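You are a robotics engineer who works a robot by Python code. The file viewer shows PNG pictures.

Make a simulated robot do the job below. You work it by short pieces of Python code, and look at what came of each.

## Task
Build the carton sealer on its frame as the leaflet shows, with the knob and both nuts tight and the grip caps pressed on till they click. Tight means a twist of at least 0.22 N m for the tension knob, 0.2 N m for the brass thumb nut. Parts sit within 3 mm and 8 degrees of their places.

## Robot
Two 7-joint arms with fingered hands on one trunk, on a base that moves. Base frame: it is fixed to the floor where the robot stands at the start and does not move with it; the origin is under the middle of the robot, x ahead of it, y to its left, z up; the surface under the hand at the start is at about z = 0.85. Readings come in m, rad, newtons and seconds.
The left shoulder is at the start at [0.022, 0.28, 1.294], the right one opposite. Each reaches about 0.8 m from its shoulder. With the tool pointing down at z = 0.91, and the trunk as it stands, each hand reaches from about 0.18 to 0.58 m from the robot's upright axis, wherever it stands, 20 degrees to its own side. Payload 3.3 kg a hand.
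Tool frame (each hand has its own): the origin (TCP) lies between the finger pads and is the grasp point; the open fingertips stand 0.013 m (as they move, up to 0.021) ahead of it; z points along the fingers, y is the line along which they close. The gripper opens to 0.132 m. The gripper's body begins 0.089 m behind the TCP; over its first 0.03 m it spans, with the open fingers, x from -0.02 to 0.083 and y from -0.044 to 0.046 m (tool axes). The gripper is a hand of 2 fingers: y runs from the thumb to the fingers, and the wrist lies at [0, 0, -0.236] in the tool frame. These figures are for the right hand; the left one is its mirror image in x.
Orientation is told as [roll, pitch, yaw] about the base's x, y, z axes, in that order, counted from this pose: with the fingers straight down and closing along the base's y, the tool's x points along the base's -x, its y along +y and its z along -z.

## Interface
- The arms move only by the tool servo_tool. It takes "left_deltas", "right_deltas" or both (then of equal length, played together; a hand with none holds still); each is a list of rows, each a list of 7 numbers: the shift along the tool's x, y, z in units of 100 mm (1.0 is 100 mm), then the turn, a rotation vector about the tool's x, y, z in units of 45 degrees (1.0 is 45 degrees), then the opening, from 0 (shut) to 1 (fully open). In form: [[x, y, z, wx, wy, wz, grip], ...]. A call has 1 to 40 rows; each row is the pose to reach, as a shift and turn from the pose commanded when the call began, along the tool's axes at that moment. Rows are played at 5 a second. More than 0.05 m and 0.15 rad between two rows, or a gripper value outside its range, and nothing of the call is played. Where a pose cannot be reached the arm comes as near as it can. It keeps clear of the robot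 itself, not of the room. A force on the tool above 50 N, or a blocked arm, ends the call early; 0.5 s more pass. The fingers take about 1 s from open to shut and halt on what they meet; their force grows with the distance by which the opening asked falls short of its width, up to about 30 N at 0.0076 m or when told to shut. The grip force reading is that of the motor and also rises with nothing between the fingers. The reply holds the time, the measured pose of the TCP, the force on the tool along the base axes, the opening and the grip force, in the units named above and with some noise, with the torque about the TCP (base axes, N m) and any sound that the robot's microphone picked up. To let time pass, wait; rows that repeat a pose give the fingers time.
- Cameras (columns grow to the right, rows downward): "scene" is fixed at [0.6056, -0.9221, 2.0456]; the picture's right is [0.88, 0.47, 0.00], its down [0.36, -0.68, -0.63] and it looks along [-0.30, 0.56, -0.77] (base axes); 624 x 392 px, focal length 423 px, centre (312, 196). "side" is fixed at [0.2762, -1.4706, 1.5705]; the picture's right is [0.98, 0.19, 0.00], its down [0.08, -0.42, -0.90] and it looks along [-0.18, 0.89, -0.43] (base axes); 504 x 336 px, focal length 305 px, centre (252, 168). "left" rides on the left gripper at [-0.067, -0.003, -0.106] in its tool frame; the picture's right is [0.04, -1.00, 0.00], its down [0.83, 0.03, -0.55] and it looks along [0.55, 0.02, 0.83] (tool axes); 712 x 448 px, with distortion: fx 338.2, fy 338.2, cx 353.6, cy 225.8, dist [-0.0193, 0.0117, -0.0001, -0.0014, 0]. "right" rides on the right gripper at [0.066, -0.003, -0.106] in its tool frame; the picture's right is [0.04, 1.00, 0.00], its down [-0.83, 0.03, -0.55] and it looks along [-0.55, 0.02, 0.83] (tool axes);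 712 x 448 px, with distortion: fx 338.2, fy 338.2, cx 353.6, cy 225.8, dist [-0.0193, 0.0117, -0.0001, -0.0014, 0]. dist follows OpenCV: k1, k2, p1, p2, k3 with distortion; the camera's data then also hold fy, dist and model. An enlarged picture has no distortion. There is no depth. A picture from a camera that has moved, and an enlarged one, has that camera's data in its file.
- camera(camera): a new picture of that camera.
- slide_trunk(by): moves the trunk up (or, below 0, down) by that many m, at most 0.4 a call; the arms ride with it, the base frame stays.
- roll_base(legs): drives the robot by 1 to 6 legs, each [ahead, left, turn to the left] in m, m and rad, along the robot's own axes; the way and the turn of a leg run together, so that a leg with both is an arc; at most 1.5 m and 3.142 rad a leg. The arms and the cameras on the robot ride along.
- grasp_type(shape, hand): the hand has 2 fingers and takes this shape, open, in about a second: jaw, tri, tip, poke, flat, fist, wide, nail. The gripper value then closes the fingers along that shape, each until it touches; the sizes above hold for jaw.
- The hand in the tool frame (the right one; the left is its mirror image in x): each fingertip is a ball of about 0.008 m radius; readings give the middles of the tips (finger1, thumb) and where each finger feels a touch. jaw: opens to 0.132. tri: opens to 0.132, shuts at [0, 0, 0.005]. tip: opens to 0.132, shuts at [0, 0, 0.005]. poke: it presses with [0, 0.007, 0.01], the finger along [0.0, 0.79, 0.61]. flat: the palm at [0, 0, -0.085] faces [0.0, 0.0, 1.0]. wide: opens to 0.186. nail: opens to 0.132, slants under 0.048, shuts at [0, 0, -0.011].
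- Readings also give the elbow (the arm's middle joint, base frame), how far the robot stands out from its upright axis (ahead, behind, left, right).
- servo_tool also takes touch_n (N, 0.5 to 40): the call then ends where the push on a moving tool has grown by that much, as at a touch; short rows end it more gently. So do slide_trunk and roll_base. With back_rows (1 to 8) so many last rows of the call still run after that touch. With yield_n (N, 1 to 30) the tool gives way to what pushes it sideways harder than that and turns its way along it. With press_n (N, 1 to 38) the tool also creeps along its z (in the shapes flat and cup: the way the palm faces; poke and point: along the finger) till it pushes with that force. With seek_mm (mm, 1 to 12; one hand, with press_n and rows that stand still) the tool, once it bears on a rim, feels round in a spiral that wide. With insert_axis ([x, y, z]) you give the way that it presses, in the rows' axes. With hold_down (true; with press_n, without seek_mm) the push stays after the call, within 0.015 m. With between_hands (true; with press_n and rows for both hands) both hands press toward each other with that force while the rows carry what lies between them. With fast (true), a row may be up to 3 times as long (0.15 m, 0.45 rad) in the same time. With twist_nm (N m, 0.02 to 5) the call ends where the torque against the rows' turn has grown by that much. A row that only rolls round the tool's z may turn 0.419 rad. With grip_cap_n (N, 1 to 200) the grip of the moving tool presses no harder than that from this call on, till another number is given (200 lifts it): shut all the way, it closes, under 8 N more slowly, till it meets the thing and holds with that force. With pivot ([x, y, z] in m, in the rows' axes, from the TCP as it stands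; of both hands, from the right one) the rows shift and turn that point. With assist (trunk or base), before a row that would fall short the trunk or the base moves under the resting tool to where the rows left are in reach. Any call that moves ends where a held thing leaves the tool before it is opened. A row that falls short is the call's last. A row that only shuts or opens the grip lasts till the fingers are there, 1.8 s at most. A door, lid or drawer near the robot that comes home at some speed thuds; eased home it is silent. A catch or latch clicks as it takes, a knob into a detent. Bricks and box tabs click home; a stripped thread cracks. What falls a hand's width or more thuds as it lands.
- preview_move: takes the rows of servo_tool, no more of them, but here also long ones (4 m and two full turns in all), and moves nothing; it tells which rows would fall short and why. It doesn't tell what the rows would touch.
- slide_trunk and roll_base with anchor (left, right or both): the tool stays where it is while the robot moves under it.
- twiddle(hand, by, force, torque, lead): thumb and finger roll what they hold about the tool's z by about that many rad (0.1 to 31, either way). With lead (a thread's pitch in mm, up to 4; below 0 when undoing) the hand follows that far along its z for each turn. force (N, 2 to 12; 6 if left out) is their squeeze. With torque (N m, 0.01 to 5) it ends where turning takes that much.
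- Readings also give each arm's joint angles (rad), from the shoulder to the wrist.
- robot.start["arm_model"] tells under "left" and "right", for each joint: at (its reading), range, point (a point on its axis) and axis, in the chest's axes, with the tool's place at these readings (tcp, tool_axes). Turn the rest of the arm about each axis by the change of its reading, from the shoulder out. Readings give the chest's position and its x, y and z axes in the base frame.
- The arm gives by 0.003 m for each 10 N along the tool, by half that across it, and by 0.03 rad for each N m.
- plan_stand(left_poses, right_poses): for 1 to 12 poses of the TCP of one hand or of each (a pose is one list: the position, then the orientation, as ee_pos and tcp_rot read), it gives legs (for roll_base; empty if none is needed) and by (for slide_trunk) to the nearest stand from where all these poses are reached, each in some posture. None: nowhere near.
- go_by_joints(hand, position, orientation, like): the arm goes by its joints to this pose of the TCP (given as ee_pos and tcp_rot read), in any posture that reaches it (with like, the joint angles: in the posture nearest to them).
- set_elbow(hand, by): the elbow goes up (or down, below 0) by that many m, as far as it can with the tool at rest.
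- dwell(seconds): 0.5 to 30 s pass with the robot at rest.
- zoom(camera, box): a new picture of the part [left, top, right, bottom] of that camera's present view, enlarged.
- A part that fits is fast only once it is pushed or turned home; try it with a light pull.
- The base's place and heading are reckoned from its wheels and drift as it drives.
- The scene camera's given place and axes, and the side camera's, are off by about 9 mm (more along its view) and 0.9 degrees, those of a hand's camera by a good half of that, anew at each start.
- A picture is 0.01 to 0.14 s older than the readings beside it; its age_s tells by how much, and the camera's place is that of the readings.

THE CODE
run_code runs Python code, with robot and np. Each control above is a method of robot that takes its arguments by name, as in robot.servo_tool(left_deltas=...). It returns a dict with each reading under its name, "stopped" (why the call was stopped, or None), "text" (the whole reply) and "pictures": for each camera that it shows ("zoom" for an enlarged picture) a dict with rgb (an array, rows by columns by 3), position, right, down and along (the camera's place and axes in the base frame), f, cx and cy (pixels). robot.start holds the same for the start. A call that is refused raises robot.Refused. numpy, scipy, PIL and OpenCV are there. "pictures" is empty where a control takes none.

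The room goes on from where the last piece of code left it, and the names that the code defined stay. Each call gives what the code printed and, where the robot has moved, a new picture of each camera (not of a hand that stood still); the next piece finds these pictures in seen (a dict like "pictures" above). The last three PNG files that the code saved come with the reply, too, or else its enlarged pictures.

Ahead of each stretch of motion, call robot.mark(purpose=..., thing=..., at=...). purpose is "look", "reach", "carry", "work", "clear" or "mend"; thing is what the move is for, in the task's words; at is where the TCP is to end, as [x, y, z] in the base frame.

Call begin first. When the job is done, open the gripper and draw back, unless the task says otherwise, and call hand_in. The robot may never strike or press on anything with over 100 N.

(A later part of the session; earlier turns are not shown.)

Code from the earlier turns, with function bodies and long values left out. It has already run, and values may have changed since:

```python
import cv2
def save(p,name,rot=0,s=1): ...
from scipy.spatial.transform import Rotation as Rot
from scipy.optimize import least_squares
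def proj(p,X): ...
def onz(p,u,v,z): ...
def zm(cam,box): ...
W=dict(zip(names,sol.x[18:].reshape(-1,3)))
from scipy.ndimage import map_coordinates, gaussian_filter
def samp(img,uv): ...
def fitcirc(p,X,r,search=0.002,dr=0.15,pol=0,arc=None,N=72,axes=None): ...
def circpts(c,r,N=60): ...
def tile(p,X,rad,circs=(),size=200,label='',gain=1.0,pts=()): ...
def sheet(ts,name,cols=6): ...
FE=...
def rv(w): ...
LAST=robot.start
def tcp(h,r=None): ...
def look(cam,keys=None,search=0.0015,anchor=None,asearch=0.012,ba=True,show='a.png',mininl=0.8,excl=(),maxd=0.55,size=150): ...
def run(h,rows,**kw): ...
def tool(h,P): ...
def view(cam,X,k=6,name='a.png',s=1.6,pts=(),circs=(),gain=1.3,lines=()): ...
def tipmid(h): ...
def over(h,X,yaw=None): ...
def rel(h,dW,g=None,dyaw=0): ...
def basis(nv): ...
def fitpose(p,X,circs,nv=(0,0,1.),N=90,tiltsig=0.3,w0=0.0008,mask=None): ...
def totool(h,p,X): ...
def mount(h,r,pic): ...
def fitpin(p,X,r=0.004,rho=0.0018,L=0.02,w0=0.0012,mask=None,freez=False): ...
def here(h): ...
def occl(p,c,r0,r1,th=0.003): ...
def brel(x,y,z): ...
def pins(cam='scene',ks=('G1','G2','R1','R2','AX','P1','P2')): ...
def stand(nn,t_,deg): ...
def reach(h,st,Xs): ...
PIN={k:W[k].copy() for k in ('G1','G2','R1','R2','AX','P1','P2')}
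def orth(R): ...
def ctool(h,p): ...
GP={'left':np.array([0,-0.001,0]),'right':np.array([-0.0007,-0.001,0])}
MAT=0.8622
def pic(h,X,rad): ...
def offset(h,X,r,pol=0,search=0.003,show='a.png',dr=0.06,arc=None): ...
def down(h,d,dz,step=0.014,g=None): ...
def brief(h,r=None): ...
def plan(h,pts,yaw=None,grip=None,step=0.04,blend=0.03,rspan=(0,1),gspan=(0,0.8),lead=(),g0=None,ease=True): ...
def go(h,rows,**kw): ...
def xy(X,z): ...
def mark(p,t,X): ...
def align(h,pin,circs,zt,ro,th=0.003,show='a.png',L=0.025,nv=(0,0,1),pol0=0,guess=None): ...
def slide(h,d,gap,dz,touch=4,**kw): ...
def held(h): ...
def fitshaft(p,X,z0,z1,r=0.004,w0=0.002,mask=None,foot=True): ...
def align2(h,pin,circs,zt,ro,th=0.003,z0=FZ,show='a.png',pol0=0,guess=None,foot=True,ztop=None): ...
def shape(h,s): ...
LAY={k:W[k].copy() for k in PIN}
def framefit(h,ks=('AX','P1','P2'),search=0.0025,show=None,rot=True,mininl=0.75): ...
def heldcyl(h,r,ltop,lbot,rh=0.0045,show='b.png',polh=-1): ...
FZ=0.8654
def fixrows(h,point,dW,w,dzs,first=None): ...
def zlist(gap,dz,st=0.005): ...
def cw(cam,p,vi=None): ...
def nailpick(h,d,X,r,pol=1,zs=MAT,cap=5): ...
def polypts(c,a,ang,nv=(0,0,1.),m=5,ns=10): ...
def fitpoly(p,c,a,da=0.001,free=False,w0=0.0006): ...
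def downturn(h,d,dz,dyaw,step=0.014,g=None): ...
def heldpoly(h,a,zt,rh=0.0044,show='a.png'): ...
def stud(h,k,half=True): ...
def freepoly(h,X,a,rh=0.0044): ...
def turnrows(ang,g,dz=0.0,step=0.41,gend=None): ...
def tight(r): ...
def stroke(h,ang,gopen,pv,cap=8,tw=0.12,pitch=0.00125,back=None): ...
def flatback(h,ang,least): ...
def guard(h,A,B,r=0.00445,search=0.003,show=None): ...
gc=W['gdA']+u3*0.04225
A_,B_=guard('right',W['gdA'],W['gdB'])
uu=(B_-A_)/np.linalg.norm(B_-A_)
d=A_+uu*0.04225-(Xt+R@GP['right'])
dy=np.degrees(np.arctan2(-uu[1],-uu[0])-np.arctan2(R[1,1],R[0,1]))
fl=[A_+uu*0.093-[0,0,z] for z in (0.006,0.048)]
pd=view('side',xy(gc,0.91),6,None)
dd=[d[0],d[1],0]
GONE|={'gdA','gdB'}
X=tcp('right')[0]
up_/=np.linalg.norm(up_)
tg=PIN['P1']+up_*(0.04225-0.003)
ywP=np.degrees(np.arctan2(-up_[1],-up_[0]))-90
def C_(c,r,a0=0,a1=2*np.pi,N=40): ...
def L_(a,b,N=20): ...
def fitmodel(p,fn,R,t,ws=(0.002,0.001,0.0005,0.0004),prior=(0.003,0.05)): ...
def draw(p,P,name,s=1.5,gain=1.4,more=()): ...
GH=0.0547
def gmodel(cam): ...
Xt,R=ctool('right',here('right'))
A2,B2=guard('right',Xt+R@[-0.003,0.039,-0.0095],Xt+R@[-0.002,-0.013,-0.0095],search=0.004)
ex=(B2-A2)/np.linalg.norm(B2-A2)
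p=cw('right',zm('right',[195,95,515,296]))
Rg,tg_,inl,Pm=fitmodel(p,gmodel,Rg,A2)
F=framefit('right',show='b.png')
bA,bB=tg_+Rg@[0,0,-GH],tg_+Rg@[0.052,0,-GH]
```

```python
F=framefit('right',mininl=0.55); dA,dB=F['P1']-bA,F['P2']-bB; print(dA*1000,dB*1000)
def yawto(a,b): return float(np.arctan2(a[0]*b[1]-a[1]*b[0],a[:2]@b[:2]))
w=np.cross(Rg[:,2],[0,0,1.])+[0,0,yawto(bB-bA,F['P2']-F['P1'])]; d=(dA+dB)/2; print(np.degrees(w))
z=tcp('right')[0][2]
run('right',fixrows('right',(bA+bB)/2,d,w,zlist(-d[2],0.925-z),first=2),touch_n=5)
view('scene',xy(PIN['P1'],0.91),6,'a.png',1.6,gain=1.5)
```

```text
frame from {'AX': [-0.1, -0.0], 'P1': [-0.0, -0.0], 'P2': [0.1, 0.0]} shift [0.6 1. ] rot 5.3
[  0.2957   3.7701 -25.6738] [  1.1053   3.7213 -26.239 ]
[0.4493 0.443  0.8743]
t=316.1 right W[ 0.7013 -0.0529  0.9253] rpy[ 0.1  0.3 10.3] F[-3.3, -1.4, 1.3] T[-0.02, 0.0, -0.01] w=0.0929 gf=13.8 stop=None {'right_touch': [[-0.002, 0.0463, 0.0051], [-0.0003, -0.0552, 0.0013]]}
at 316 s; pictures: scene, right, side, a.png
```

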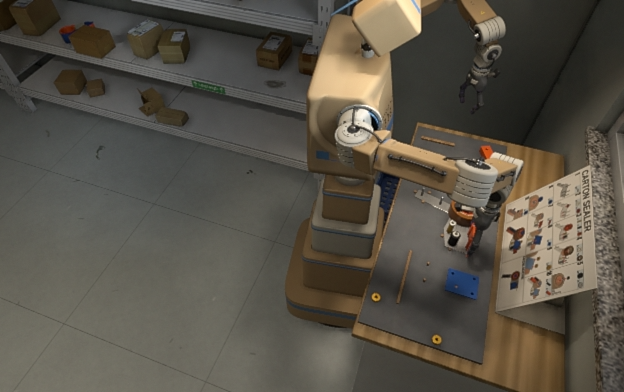

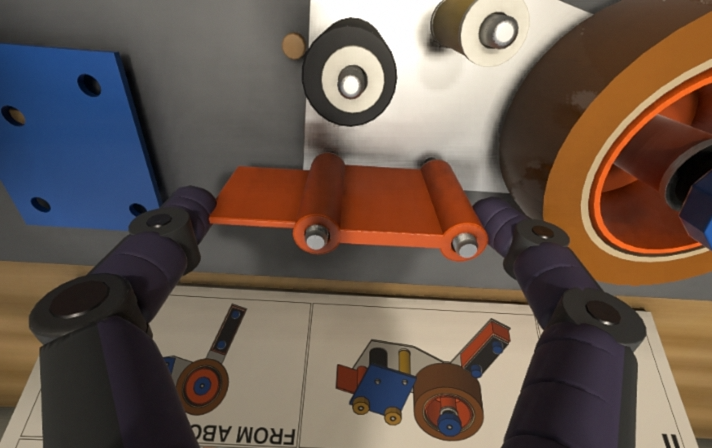

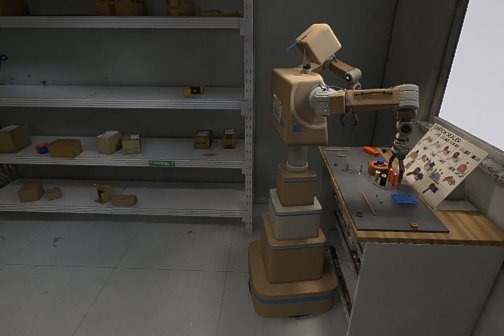

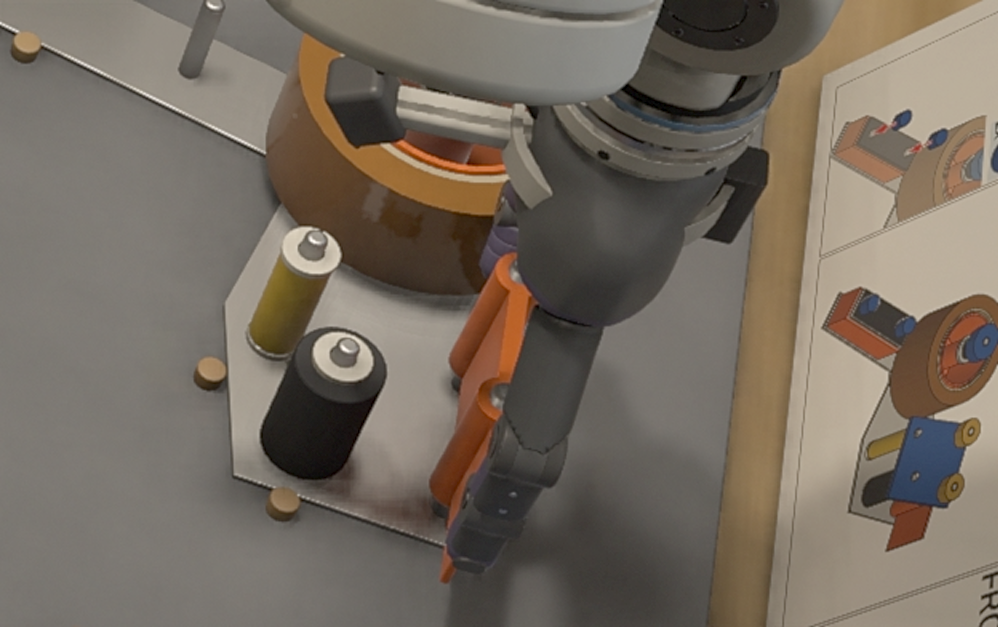

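```python
pz=cw('scene',zm('scene',[350,245,510,355])); zt=W['h1'][2]
cs=np.array([onz(pz,(a+.5)/2,(b+.5)/2,zt) for a,b in [(759,166),(975,229),(951,389),(730,319)]]); H4=onz(pz,810.5/2,293.5/2,zt)
eu=(W['h3']-W['h2'])*[1,1,0]; eu/=np.linalg.norm(eu); ev=np.cross([0,0,1.],eu)
loc=lambda X:(np.array([(X-W['h2'])@eu,(X-W['h2'])@ev])*1000).round(1)
print(zt,[loc(c) for c in cs],loc(W['h1']),loc(W['h3']),loc(H4),np.degrees(np.arctan2(ev[1],ev[0])))
up_=(LAY['P2']-LAY['P1'])*[1,1,0]; up_/=np.linalg.norm(up_); vp_=np.cross([0,0,1.],up_); print({k:(np.array([(LAY[k]-LAY['P1'])@up_,(LAY[k]-LAY['P1'])@vp_])*1000).round(1) for k in LAY})
pcen=cs.mean(0); ywB=np.degrees(np.arctan2(ev[1],ev[0]))-90
X=tcp('right')[0]; g=0.108/0.132
mark('clear','orange guard',xy(X,0.98))
run('right',[rel('right',[-0.0008,-0.0004,0],0.0),rel('right',[-0.0008,-0.0004,0],g),rel('right',[-0.0008,-0.0004,0.001],g)],grip_cap_n=30)
mark('reach','blue plate',xy(pcen,0.878))
go('right',plan('right',[xy(X,0.985),xy(pcen,0.975),xy(pcen,0.925)],yaw=ywB,grip=0.104/0.132,lead=(0.012,),step=0.03,blend=0.035,rspan=(0.22,0.95)))
print(LAST['right_fingertips'])
view('scene',xy(PIN['P1'],0.9),6,'a.png',1.6,gain=1.4)
view('side',pcen,6,'b.png',2,gain=1.8)
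```

```text
0.8742948733533876 [array([-10.4, -77.9]), array([-11.3,  13.6]), array([67.1, 12.7]), array([ 66.6, -78.1])] [  3.1 -64.2] [52.2 -0. ] [ 43.1 -48.3] 8.328350230849546
{'G1': array([-122.6, -178.2]), 'G2': array([-104.5, -110.4]), 'R1': array([  3.2, -64.2]), 'R2': array([ 43.3, -48.1]), 'AX': array([-82.2, -26.1]), 'P1': array([0., 0.]), 'P2': array([52.2, -0. ])}
t=318.4 right W[ 0.7018 -0.0525  0.9251] rpy[ 0.2  0.3 10.3] F[0.0, -0.2, -0.1] T[0.02, 0.01, -0.02] w=0.1098 gf=0.1 stop=None {}
t=322.5 right W[ 0.725  -0.198   0.9238] rpy[  0.3   0.2 -81.8] F[0.0, 1.3, 0.6] T[0.01, -0.03, 0.07] w=0.104 gf=0.2 stop=None {}
[[0.0, 0.0607, 0.0047], [-0.0001, -0.0612, 0.0042]]
at 322 s; pictures: scene, right, side, a.png, b.png
```

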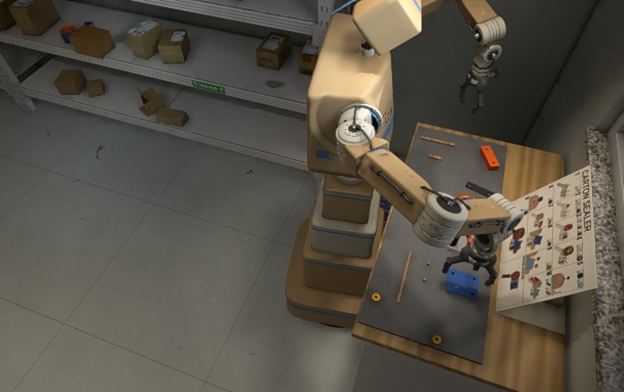

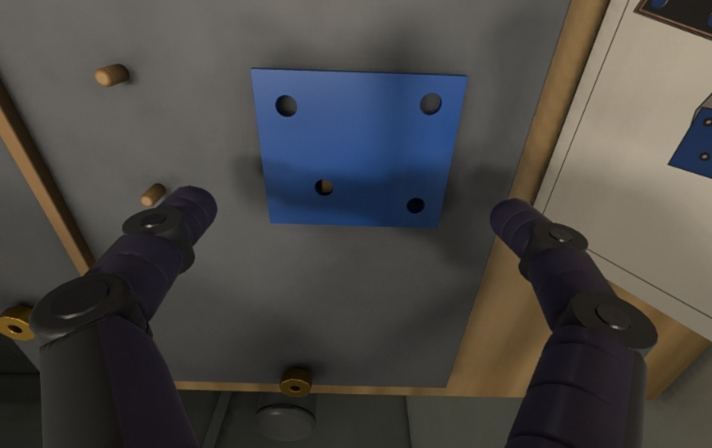

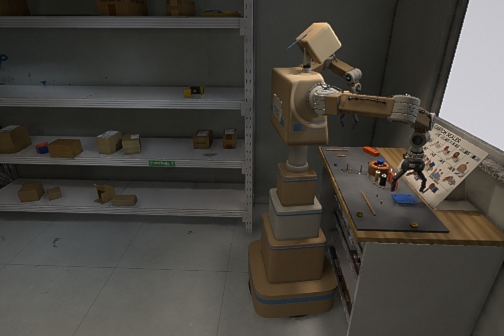

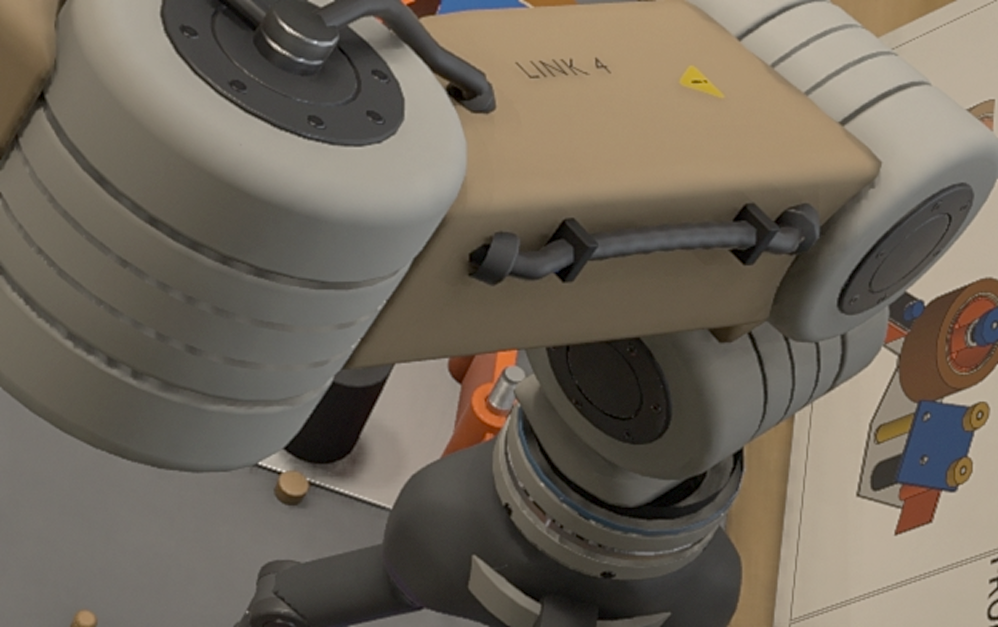

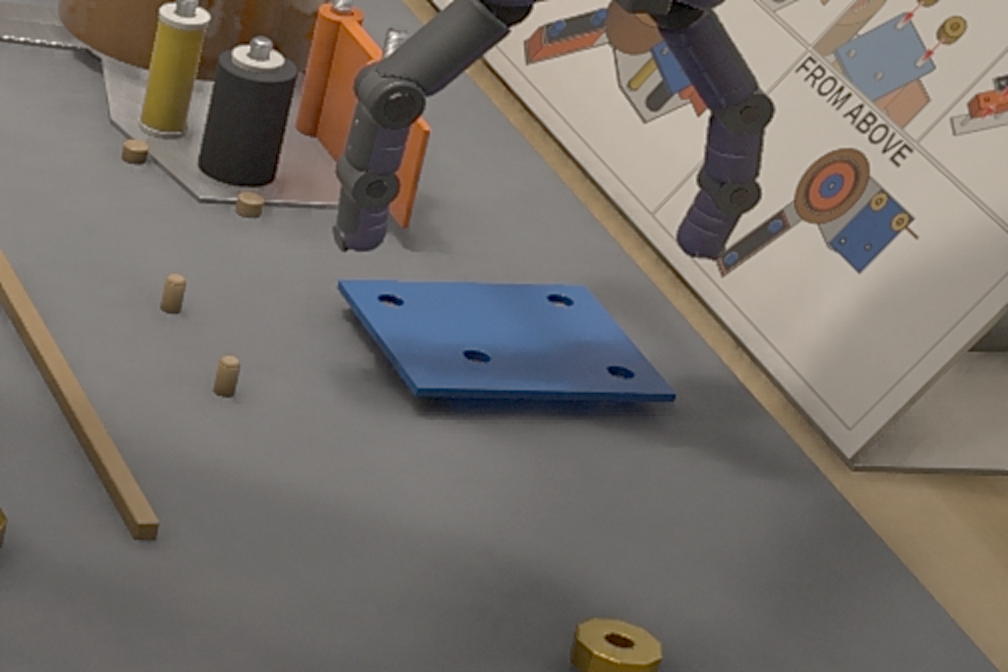

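```python
PH={'P1':[0,0,0],'P2':[0.0521,0,0],'R1':[0.0031,-0.0642,0],'R2':[0.0432,-0.0482,0]}
PU=(-0.011,0.067);PVv=(-0.0782,0.013)
def pmodel(cam,skip=0.016):
    out=[C_(v,0.00478,N=30) for v in PH.values()]
    out+=[L_([PU[0],PVv[0],0],[PU[0],PVv[1],0],24),L_([PU[1],PVv[0],0],[PU[1],PVv[1],0],24)]
    for v in PVv: out+=[L_([PU[0],v,0],[0.028-skip,v,0],10),L_([0.028+skip,v,0],[PU[1],v,0],10)]
    return out
Rp=np.stack([eu,ev,[0,0,1.]],1)
p=cw('right',zm('right',[225,55,495,235])); Rp,tp,inl,Pm=fitmodel(p,pmodel,Rp,W['h2'],ws=(0.004,0.002,0.001,0.0005)); print(inl,tp,np.degrees(Rp[:2,2]))
draw(p,Pm,'a.png',1.2)
up_=(LAY['P2']-LAY['P1']); up_/=np.linalg.norm(up_); Rg0=np.stack([up_,np.cross([0,0,1.],up_),[0,0,1.]],1)
q=view('side',xy(PIN['P1'],0.9),6,None); draw(q,xy(F['P1'],FZ+GH)+np.vstack([a for a,_ in gmodel(np.array([0,-1.,1]))])[::2]@Rg0.T,'b.png',2)
Xt,R=ctool('right',p); pm=tp+Rp@[0.028,-0.0326,0]; d=pm-(Xt+R@GP['right']); dy=np.degrees(yawto(R[:,1],Rp[:,1])); print(d*1000,dy)
assert inl>0.7 and np.linalg.norm(d[:2])<0.008
run('right',downturn('right',d,0.8782-tcp('right')[0][2],dy,step=0.016))
p=cw('right',zm('right',[170,100,540,330])); Rp,tp,inl,Pm=fitmodel(p,pmodel,Rp,tp); Xt,R=ctool('right',p); pm=tp+Rp@[0.028,-0.0326,0]; d=pm-(Xt+R@GP['right']); print(inl,d*1000,LAST['right_fingertips'])
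view('side',pcen,6,'c.png',1.8,gain=1.8)
```

```text
0.6682692307692307 [ 0.7516 -0.164   0.8741] [-0.3305 -0.0522]
[ -0.0952   2.358  -49.1109] 0.15494464573364022
Traceback (most recent call last):
  File "code99", line 15, in <module>
    assert inl>0.7 and np.linalg.norm(d[:2])<0.008
           ^^^^^^^^^^^^^^^^^^^^^^^^^^^^^^^^^^^^^^^
AssertionError
at 322 s; pictures: a.png, b.png
```

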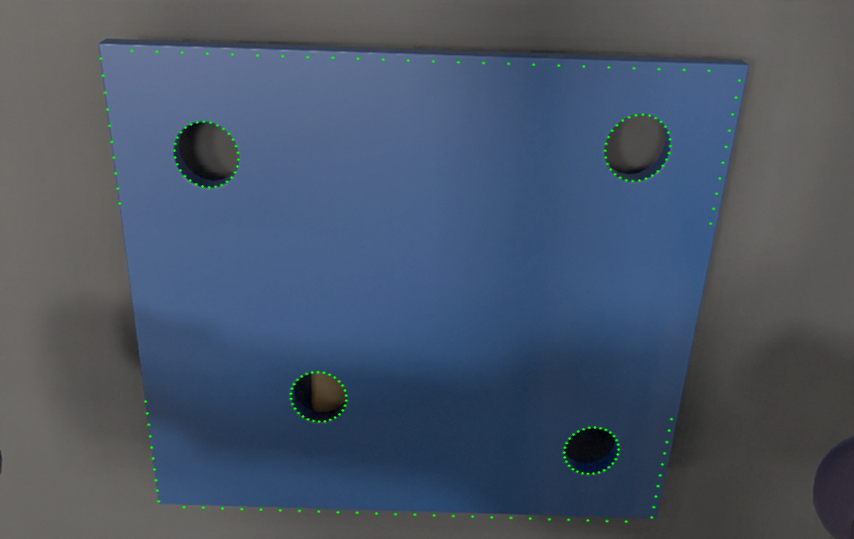

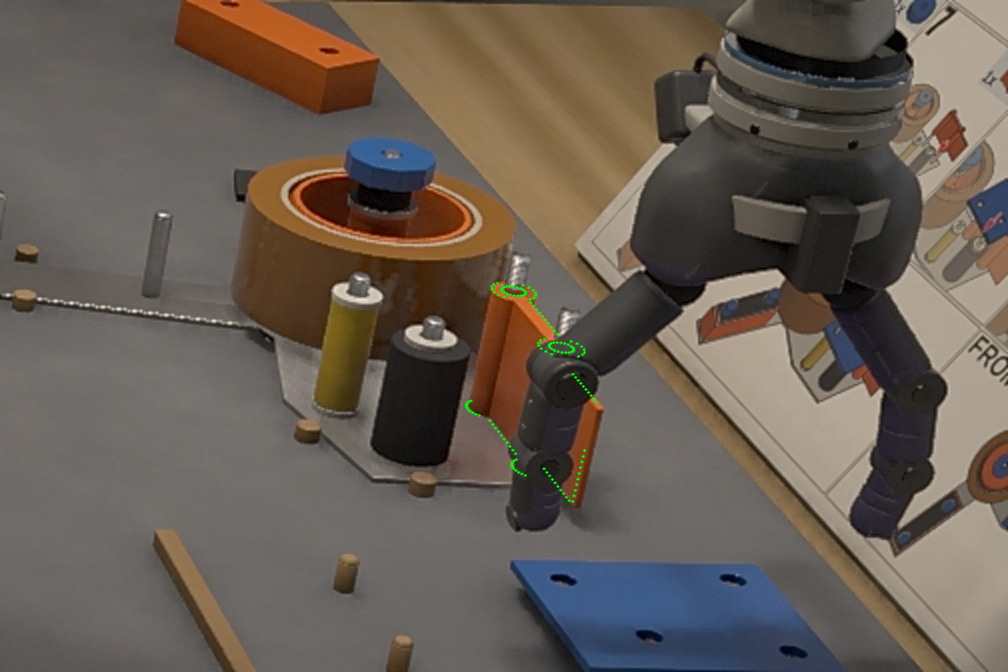

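```python
PU=(-0.0117,0.0662);PVv=(-0.0782,0.0138); PMID=np.array([0.0273,-0.0322,0])
pm=tp+Rp@PMID; d=pm-(Xt+R@GP['right'])
run('right',downturn('right',d,0.8782-tcp('right')[0][2],dy,step=0.016))
p=cw('right',zm('right',[170,100,540,330])); Rp,tp,inl,Pm=fitmodel(p,pmodel,Rp,tp,ws=(0.003,0.0015,0.0007,0.0005)); Xt,R=ctool('right',p); pm=tp+Rp@PMID; d=pm-(Xt+R@GP['right']); print(inl,d*1000,LAST['right_fingertips'])
view('side',pcen,6,'c.png',1.8,gain=1.8)
```

```text
t=324.2 right W[ 0.7278 -0.1934  0.8807] rpy[  0.3   0.2 -81.8] F[-0.1, 0.7, 0.3] T[0.0, 0.04, 0.0] w=0.104 gf=0.0 stop=None {}
0.9951923076923077 [-0.8775  0.4742 -4.2779] [[0.0, 0.0607, 0.0047], [-0.0001, -0.0612, 0.0042]]
at 324 s; pictures: scene, right, side, c.png
```

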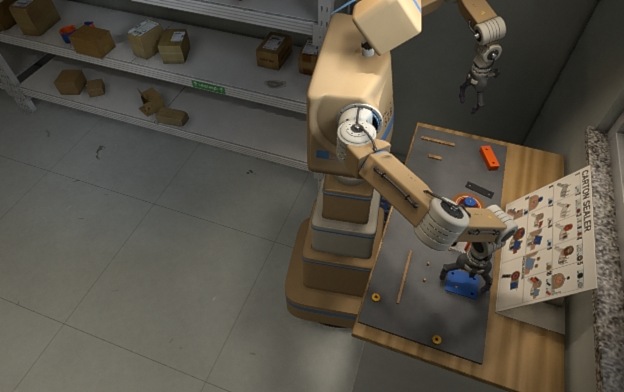

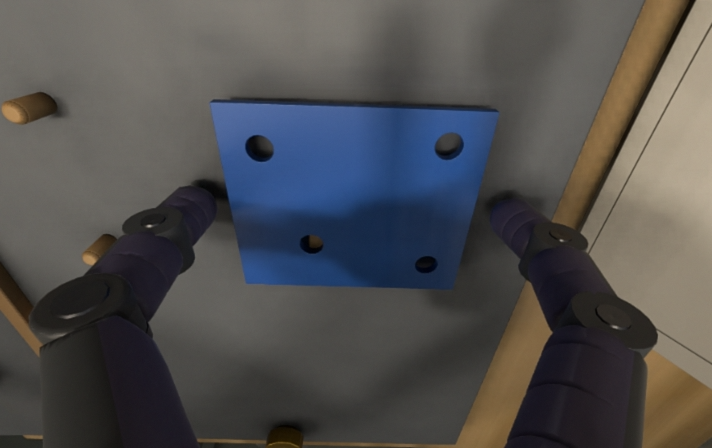

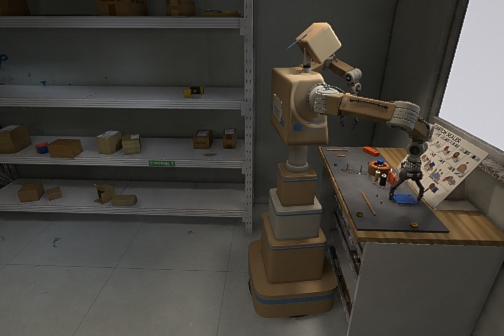

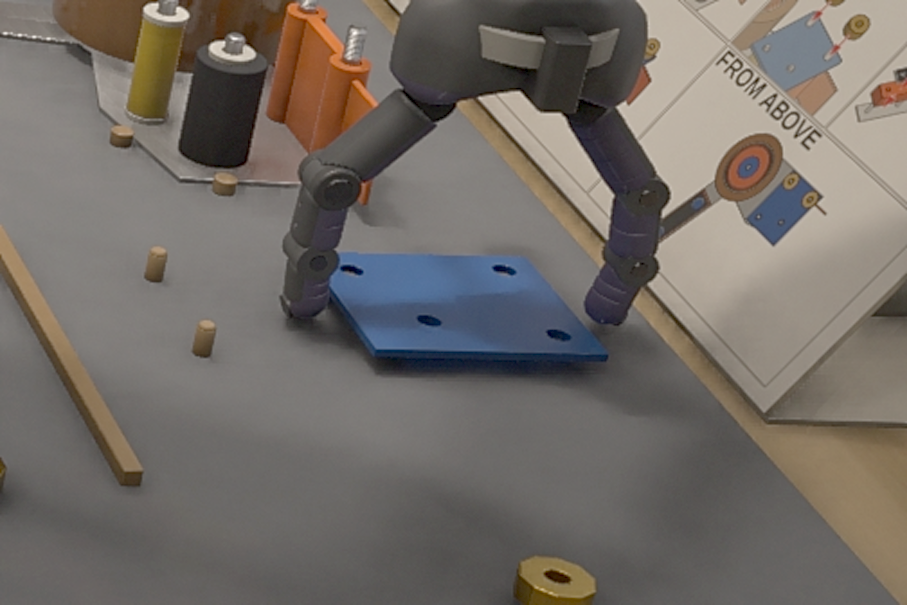

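```python
dd=[d[0],d[1],-0.0022]
run('right',[rel('right',dd,0.098/0.132)]+[rel('right',dd,0.0)]*3,grip_cap_n=18)
if LAST['right_grip_force']<14: run('right',[rel('right',[0,0,0],0.0)]*2)
assert held('right'); GONE|={'h1','h2','h3'}
tg=F['P1']+Rg0@PMID; mark('carry','blue plate',xy(tg,0.927))
run('right',[rel('right',[0,0,z]) for z in (0.008,0.018)]); assert held('right')
p=cw('right',zm('right',[170,100,540,330])); Xt,R=ctool('right',p); Rp,tp,inl,Pm=fitmodel(p,pmodel,Rp,tp+[d[0],d[1],0.018],ws=(0.004,0.002,0.001,0.0005),prior=(0.004,0.1)); print(inl,np.degrees(Rp[:2,2]),R.T@(tp+Rp@PMID-Xt)*1000)
draw(p,Pm,'a.png',1.2)
```

```text
t=325.5 right W[ 0.7252 -0.1933  0.8763] rpy[  0.3   0.2 -81.8] F[-0.6, 0.3, -0.7] T[0.02, -0.02, 0.0] w=0.0835 gf=18.3 stop=None {'right_mean force': [0.03, 0.16, 0.04], 'right_touch': [[0.0006, 0.0423, 0.005], [0.0001, -0.0496, 0.0037]]}
t=326.3 right W[ 0.7256 -0.1945  0.8947] rpy[  0.3   0.2 -81.8] F[-0.4, 0.2, -0.9] T[-0.03, 0.01, -0.02] w=0.0831 gf=17.8 stop=None {'right_touch': [[0.0002, 0.0435, 0.005], [0.0005, -0.0484, 0.0039]]}
0.9855769230769231 [-0.6476 -0.1824] [-1.0102 -3.6421  1.9897]
at 326 s; pictures: scene, right, side, a.png
```

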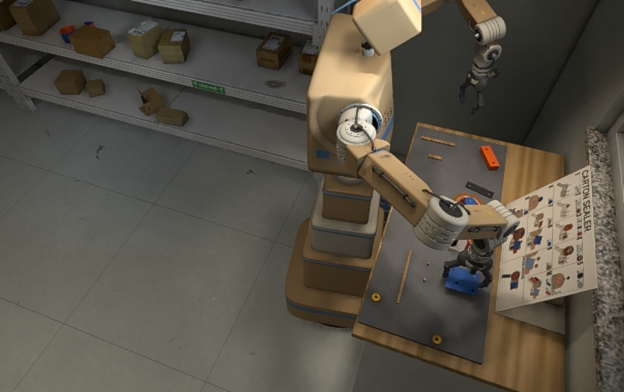

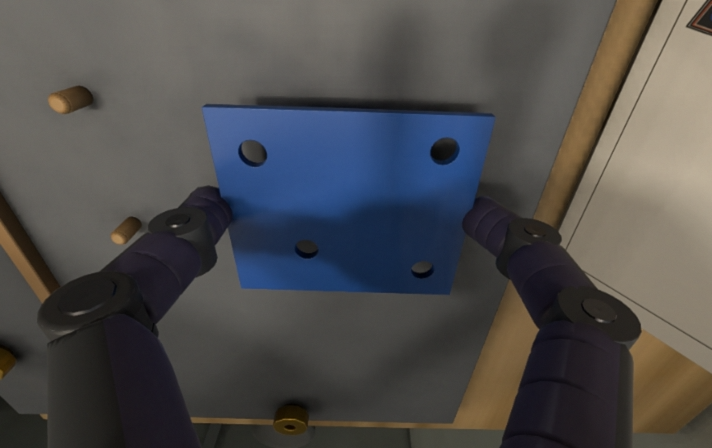

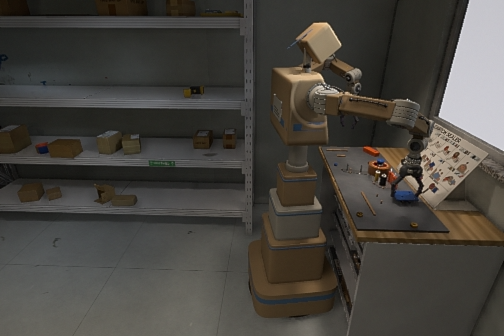

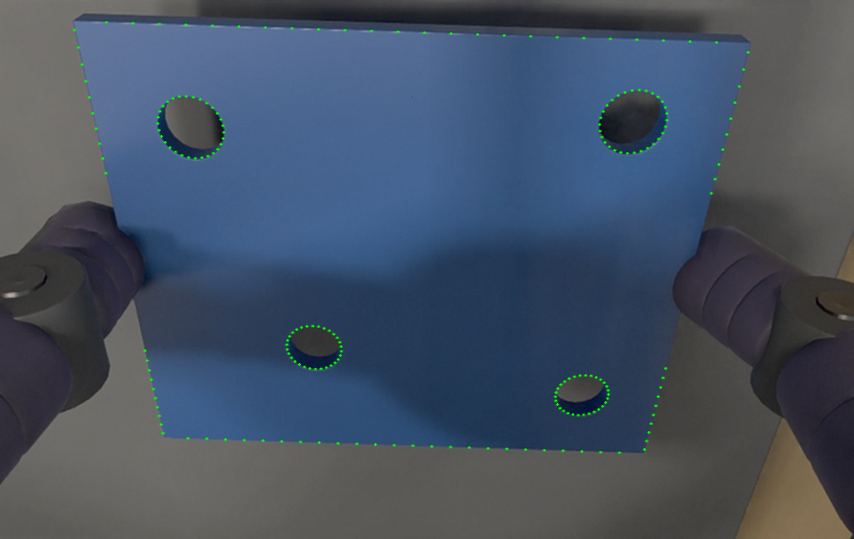

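```python
X=tcp('right')[0]; tg=F['P1']+Rg0@PMID-tcp('right')[1]@[-0.001,-0.0035,0]
go('right',plan('right',[xy(X,0.982),xy(tg,0.982)],step=0.03,blend=0.03)); assert held('right')
look('right',search=0.003,show=None,mininl=0.75)
p=cw('right',zm('right',[170,100,540,330])); Xt,R=ctool('right',p); Rp,tp,inl,Pm=fitmodel(p,pmodel,Rp,Xt+R@[-0.001,-0.0036,0.002]-Rp@PMID,prior=(0.004,0.1)); print(inl,np.degrees(Rp[:2,2]),R.T@(tp+Rp@PMID-Xt)*1000)
F2=framefit('right',ks=('AX','P1','R1','G2','G1'),mininl=0.6,show='b.png')
for k in PH: print(k,((F2[k]-(tp+Rp@(np.array(PH[k])-[0,0,0.004])))*1000).round(1),((F2[k]-F[k])*1000).round(1))
draw(cw('right',zm('right',[170,40,540,273])),Pm,'a.png',1.5,more=[np.vstack([circpts(F2[k],0.003,20) for k in PH])])
```

```text
t=329.1 right W[ 0.6701 -0.0456  0.9811] rpy[ -0.    0.1 -81.8] F[0.2, 0.7, -0.7] T[0.0, -0.02, -0.01] w=0.0831 gf=18.0 stop=None {'right_touch': [[0.0006, 0.0434, 0.0047], [0.0002, -0.0493, 0.004]]}
right view 31 ['nut2']
BA med 0.26 out [] drift [-3.6  0.6 -0.  -0.   0.  -7.7] view [-0.2 -0.1  0.2 -0.5  0.2 -0.5]
0.9903846153846154 [-0.3268  0.1483] [-1.1197 -3.6324  1.9545]
code50:14: RuntimeWarning: Mean of empty slice.
  A=np.array([LAY[k][:2] for k in got]);B=np.array([got[k][:2] for k in got]); a,b=A.mean(0),B.mean(0)
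numpy/_core/_methods.py:144: RuntimeWarning: invalid value encountered in scalar divide
  ret = ret.dtype.type(ret / rcount)
Traceback (most recent call last):
  File "code102", line 6, in <module>
    F2=framefit('right',ks=('AX','P1','R1','G2','G1'),mininl=0.6,show='b.png')
  File "code50", line 15, in framefit
    num=np.sum((A-a)[:,0]*(B-b)[:,1]-(A-a)[:,1]*(B-b)[:,0]); den=np.sum((A-a)**2); t=num/(den+(0.0002/0.005)**2) if rot else 0
               ~~~~~^^^^^
IndexError: too many indices for array: array is 1-dimensional, but 2 were indexed
at 329 s; pictures: scene, right, side, b.png
```

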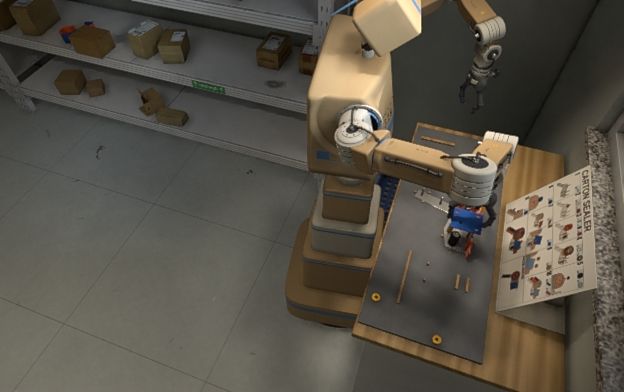

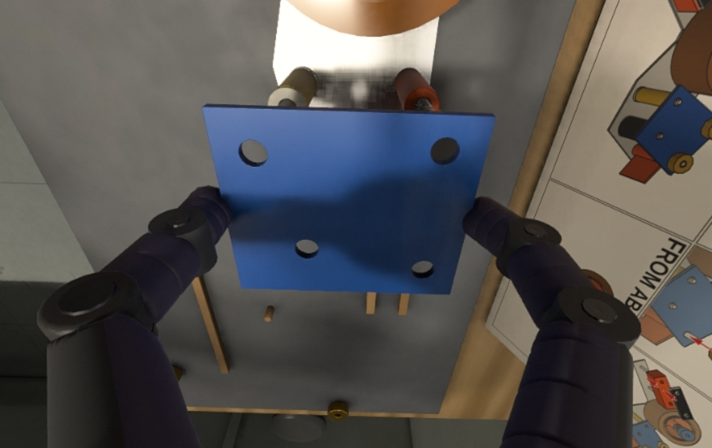

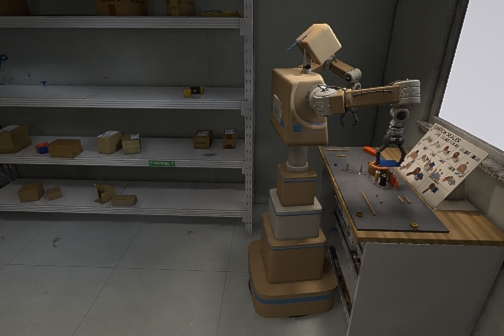

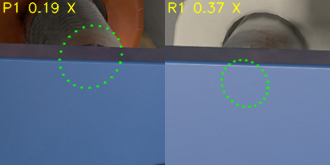

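```python
q=view('scene',xy(PIN['R2'],0.95),6,None)
Rs,ts_,inl,Ps=fitmodel(q,pmodel,Rp,tp,ws=(0.002,0.001,0.0008),prior=(0.0006,0.01)); print('scene plate',inl,(ts_-tp)*1000)
for k in ('P2','P1','R2','R1'):
    c,rr,i_,_=fitcirc(q,F[k],FE[k][0],0.0015,0.06,FE[k][1]); print(k,((c-F[k])*1000).round(1),round(rr*2000,1),i_)
draw(q,Ps,'a.png',1.5,more=[np.vstack([circpts(F[k],0.003,12) for k in PH])])
qh=pic('right',xy(F['P1'],0.92),0.015); print('tube',fitcirc(qh,xy(F['P1'],FZ+GH),0.0085,0.002,0.0,0,arc=(0.3,2.9))[0]-F['P1'])
qh=pic('right',xy(F['R1'],0.92),0.015); print('washer',fitcirc(qh,xy(F['R1'],0.9197),0.0095,0.002,0.0,0,arc=(0.3,2.9))[0]-F['R1'])
def plateerr(F):
    hs=np.array([tp+Rp@(np.array(PH[k])-[0,0,0.004]) for k in PH]); ps=np.array([F[k] for k in PH]); a,b=hs.mean(0),ps.mean(0)
    yw=np.sum((hs-a)[:,0]*(ps-b)[:,1]-(hs-a)[:,1]*(ps-b)[:,0])/np.sum((hs-a)[:,:2]**2); print('errors',((ps-hs)*1000).round(1).tolist(),np.degrees(yw))
    return a,b-a,np.cross(Rp[:,2],[0,0,1.])+[0,0,yw]
a_,d,w=plateerr(F)
```

```text
scene plate 0.9134615384615384 [ 0.0251 -0.496   0.0631]
P2 [ 0.1 -0.1  0. ] 5.7 0.9583333333333334
P1 [-0.2 -1.8  0. ] 5.2 0.7777777777777778
R2 [0.3 0.3 0. ] 6.7 0.4722222222222222
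R1 [-0.8  1.1  0. ] 4.6 0.3333333333333333
tube [ 0.0005  0.0003 -0.0182]
washer [ 0.0006  0.0011 -0.0067]
errors [[0.9, -0.9, -36.5], [0.9, -0.9, -36.7], [0.9, -1.1, -48.1], [1.0, -1.0, -48.3]] 0.12697447866765096
at 329 s; pictures: a.png
```

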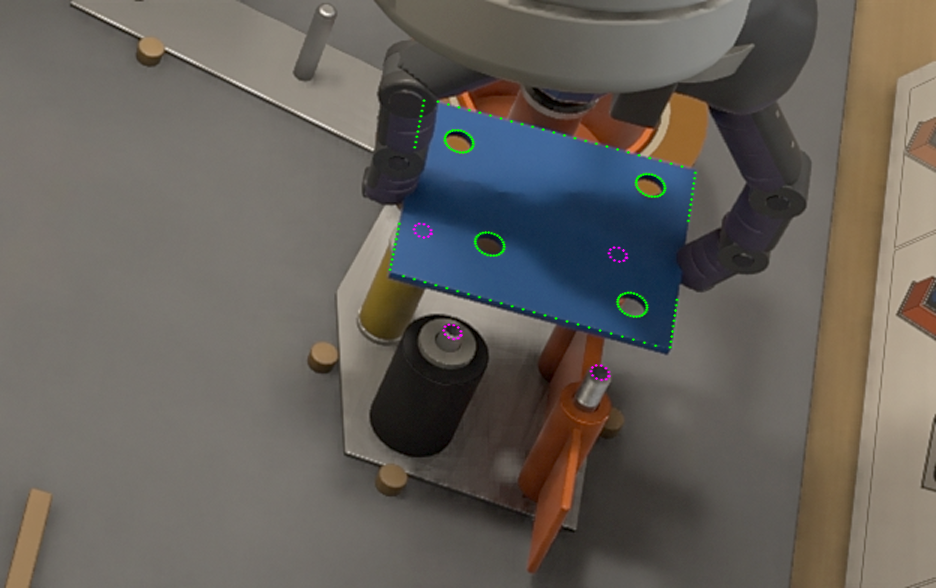

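```python
d[1]+=0.0004
run('right',fixrows('right',a_,d,w,zlist(0.0365,FZ+GH-0.0012-a_[2],st=0.004),first=2),touch_n=6)
p=cw('right',zm('right',[170,100,540,330])); Xt,R=ctool('right',p); Rp,tp,inl,Pm=fitmodel(p,pmodel,Rp,Xt+R@[-0.001,-0.0036,0.002]-Rp@PMID,prior=(0.004,0.1)); print(inl,np.degrees(Rp[:2,2]),tp)
draw(p,Pm,'a.png',1.2)
view('side',xy(PIN['R2'],0.91),6,'b.png',1.8,gain=1.6)
```

```text
t=332.1 right W[ 0.6722 -0.0443  0.925 ] rpy[ -0.1   0.1 -81.8] F[-0.4, -0.1, 1.0] T[-0.03, -0.05, 0.02] w=0.083 gf=17.5 stop=None {'right_touch': [[-0.0009, 0.0429, 0.0049], [0.0, -0.0487, 0.0038]]}
0.8269230769230769 [-0.2025 -0.0373] [ 0.6974 -0.0151  0.9243]
at 332 s; pictures: scene, right, side, a.png, b.png
```

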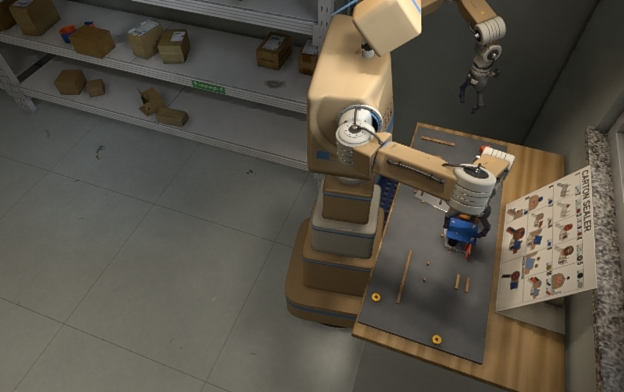

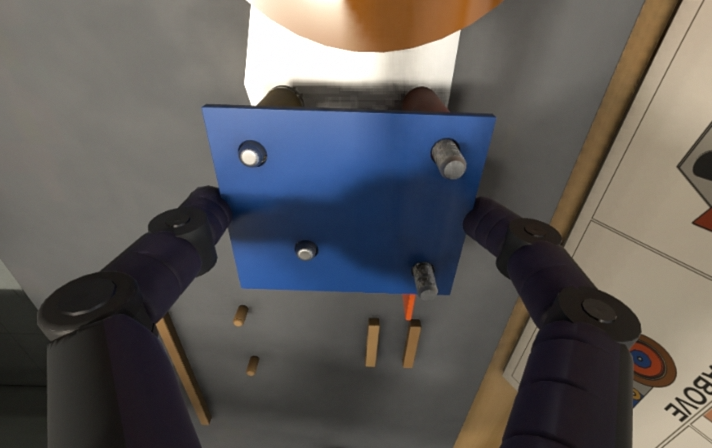

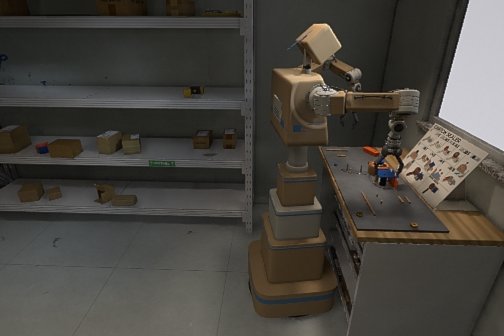

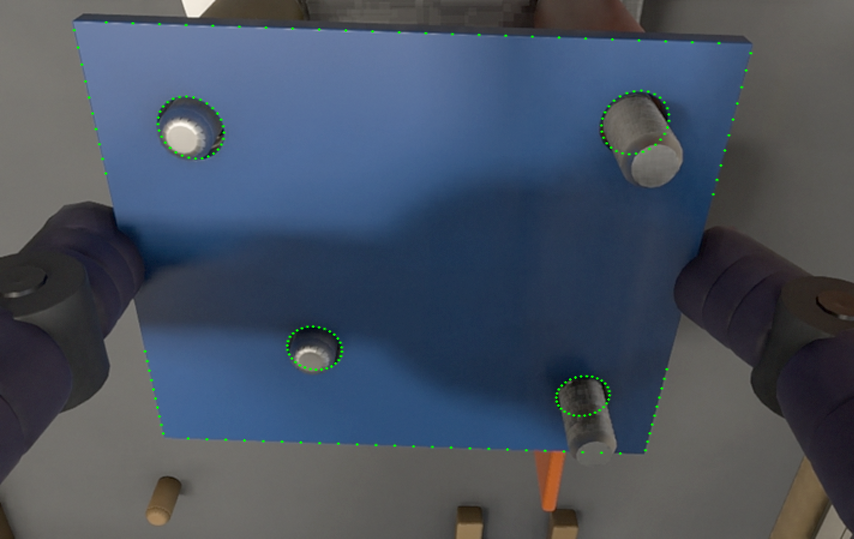

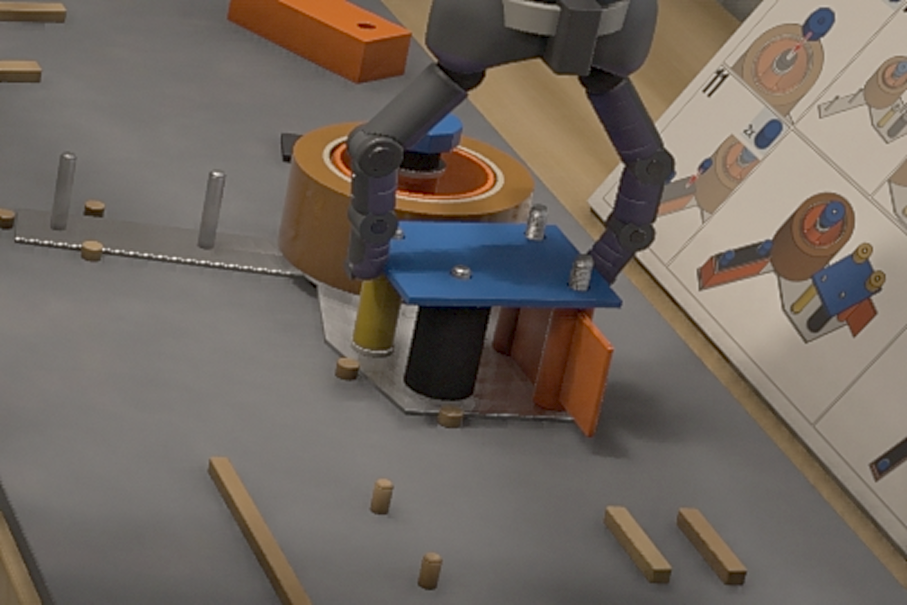

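```python
X=tcp('right')[0]; g=0.104/0.132
mark('clear','blue plate',xy(X,0.97))
run('right',[rel('right',[0,0,0],g),rel('right',[0,0,0.002],g)],grip_cap_n=30)
mark('reach','brass thumb nut',xy(W['nut2'],0.8787))
go('right',plan('right',[xy(X,0.98),xy(W['nut2'],0.975),xy(W['nut2'],0.91)],yaw=-10,grip=0.04/0.132,lead=(0.012,),step=0.04,blend=0.04,rspan=(0.15,0.9),gspan=(0.2,0.8)))
p=pic('right',W['nut2'],0.021); ch,rr,inl,_=fitcirc(p,W['nut2'],0.0044,0.004,0.1,-1); print(ch,rr,inl,W['nut2'])
c,NA,ang,nv,inl=fitpoly(p,ch,0.013,0.0015); print(c,NA,np.degrees(ang),inl)
Xt,R=ctool('right',p); cur=np.degrees(np.arctan2(R[1,1],R[0,1])); dy=(np.degrees(ang)-cur+18)%36-18; d=c-(Xt+R@GP['right']); print(cur,dy,d,LAST['right_fingertips'],LAST['right_joint angles'])
save(tile(p,c,0.02,pts=polypts(c,NA,ang,m=2)[0],size=330,gain=1.4),'a.png')
view('scene',xy(PIN['R2'],0.91),6,'b.png',1.4)
```

```text
t=333.8 right W[ 0.6718 -0.0453  0.9278] rpy[ -0.1   0.1 -81.8] F[0.6, -0.2, -0.4] T[0.0, 0.02, 0.02] w=0.105 gf=0.0 stop=None {}
t=337.6 right W[ 0.7126 -0.3977  0.909 ] rpy[  0.3   0.1 -10.1] F[0.1, 0.2, 0.1] T[0.0, -0.02, 0.0] w=0.04 gf=0.0 stop=None {}
[ 0.7121 -0.3981  0.8764] 0.004575361995010804 0.6527777777777778 [ 0.7119 -0.3984  0.8764]
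[ 0.7119 -0.3978  0.8764] 0.011978803596452536 21.501524074566763 0.9
80.01050659867579 13.49101747589097 [-0.0015  0.0034 -0.0323] [[0.0004, 0.0282, 0.0042], [-0.0001, -0.0294, 0.0038]] [1.805, 1.264, -2.246, 1.375, -1.124, 0.155, 0.607]
at 338 s; pictures: scene, right, side, a.png, b.png
```

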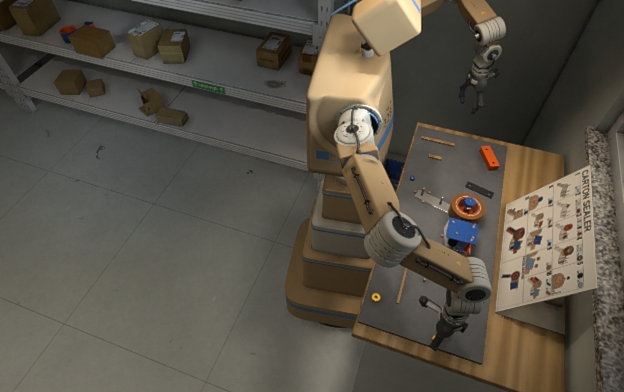

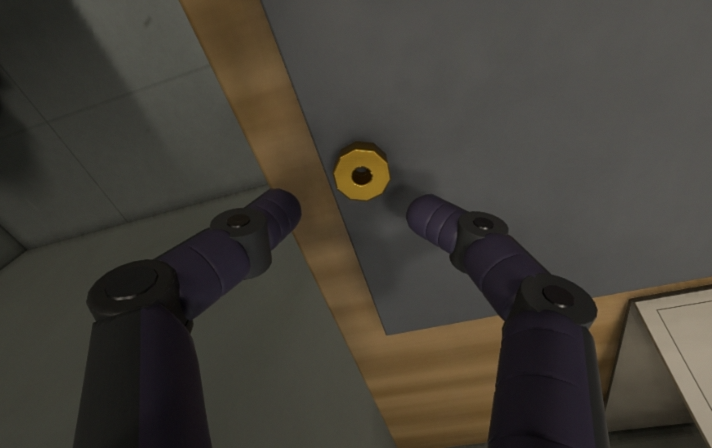

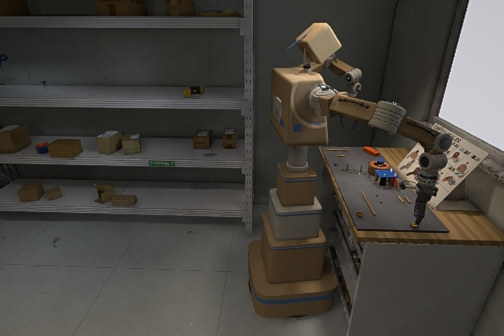

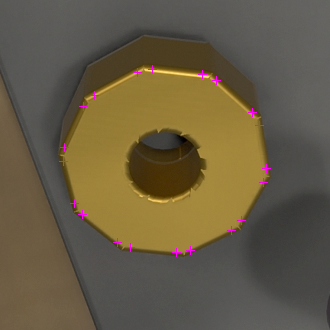

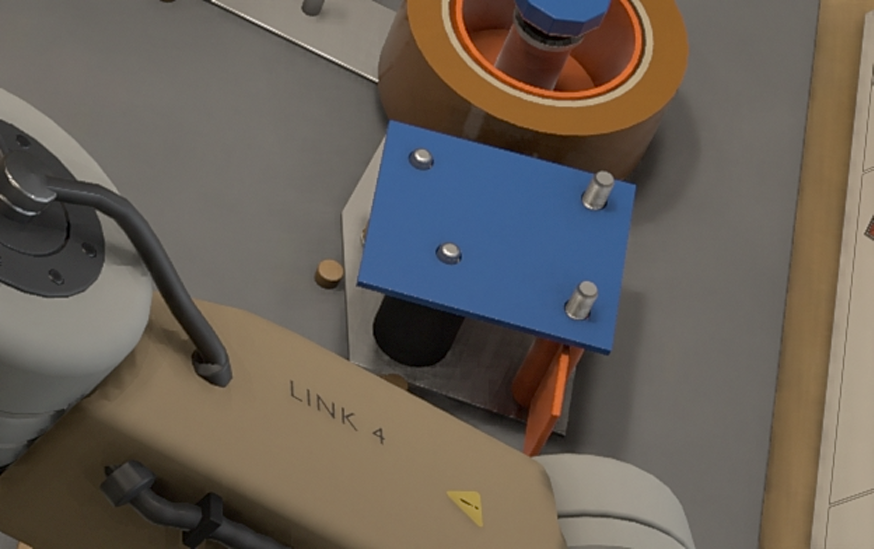

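```python
NA=0.012
def nutpick(h,c,d,dy):
    run(h,downturn(h,d,0.8782-tcp(h)[0][2],dy,g=0.036/0.132))
    p=pic(h,c,0.021); ch=fitcirc(p,c,0.0045,0.003,0.1,-1)[0]; c,a_,ang,nv,inl=fitpoly(p,ch,NA,0.0004); Xt,R=ctool(h,p); d=c-(Xt+R@GP[h]); print(d*1000,a_,inl); assert inl>0.5 and np.linalg.norm(d[:2])<0.004
    dd=[d[0],d[1],float(np.clip(d[2]+0.0015,-0.001,0.002))]
    run(h,[rel(h,dd,0.029/0.132)]+[rel(h,dd,0.0)]*3,grip_cap_n=12); assert held(h)
nutpick('right',c,d,dy); GONE.add('nut2'); X=tcp('right')[0]; LB=X[2]-MAT; print(LB)
for k in PIN: PIN[k]=F[k].copy()
mark('carry','brass thumb nut',xy(PIN['P2'],0.945))
go('right',plan('right',[xy(X,0.98),xy(PIN['P2'],0.99),xy(PIN['P2'],0.983)],yaw=98,lead=(0.008,0.02),blend=0.05,step=0.04,rspan=(0.05,1))); assert held('right')
look('right',search=0.003,show=None,mininl=0.75)
p,c,ang,nv=heldpoly('right',NA,LB-0.014); q,Xp=stud('right','P2'); cb=c-nv*0.014; d=Xp-cb; print(d*1000,[v for k,v in LAST.items() if 'allow' in k])
sheet([tile(p,c,0.02,pts=polypts(c,NA,ang,nv,m=2)[0],size=380,gain=1.4),tile(q,Xp,0.012,[(Xp,0.003)],size=380,gain=1.6)],'a.png')
view('side',tool('right',[0,0,-0.02]),6,'b.png',2,gain=1.8,pts=[tool('right',[0,y,z]) for y in np.arange(-0.06,0.061,0.02) for z in (-0.04,-0.02,0.0)])
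```

```text
t=338.7 right W[ 0.7118 -0.3955  0.8772] rpy[0.3 0.  3.9] F[0.2, 0.2, -0.3] T[0.03, -0.02, 0.0] w=0.0347 gf=0.1 stop=None {}
[-0.6749  0.1313 -1.8143] 0.012003475123611891 0.8
t=340.3 right W[ 0.713  -0.3945  0.8771] rpy[0.3 0.  3.7] F[0.1, -1.4, -0.8] T[0.02, -0.01, -0.01] w=0.0234 gf=11.9 stop=None {'right_mean force': [0.03, 0.07, -0.16], 'right_touch': [[0.0009, 0.0111, 0.0045], [0.0001, -0.0135, 0.0043]]}
0.014892855030067653
t=344.6 right W[ 0.7024 -0.0662  0.9841] rpy[ 0.   0.2 97.6] F[0.5, -0.4, -0.5] T[0.01, 0.02, -0.03] w=0.0232 gf=12.3 stop=None {'right_touch': [[0.0001, 0.0108, 0.0047], [0.0004, -0.0123, 0.0036]]}
right view 32 ['bpA', 'bpB']
BA med 0.26 out [] drift [-3.7  0.5 -0.  -0.   0.  -7.7] view [-0.2 -0.2 -0.1 -0.4  0.2  0.5]
held [ 1.6 -1.6 -2.4] hole [-0.2 -1.7  0.9] 9.42 tilt [ 1.1 -0.9] 0.78
P2 [ 0.7051 -0.0668  0.9383] 6.0 0.9
[  0.21     4.1317 -34.2622] [[3.316, -2.793]]
at 345 s; pictures: scene, right, side, a.png, b.png
```

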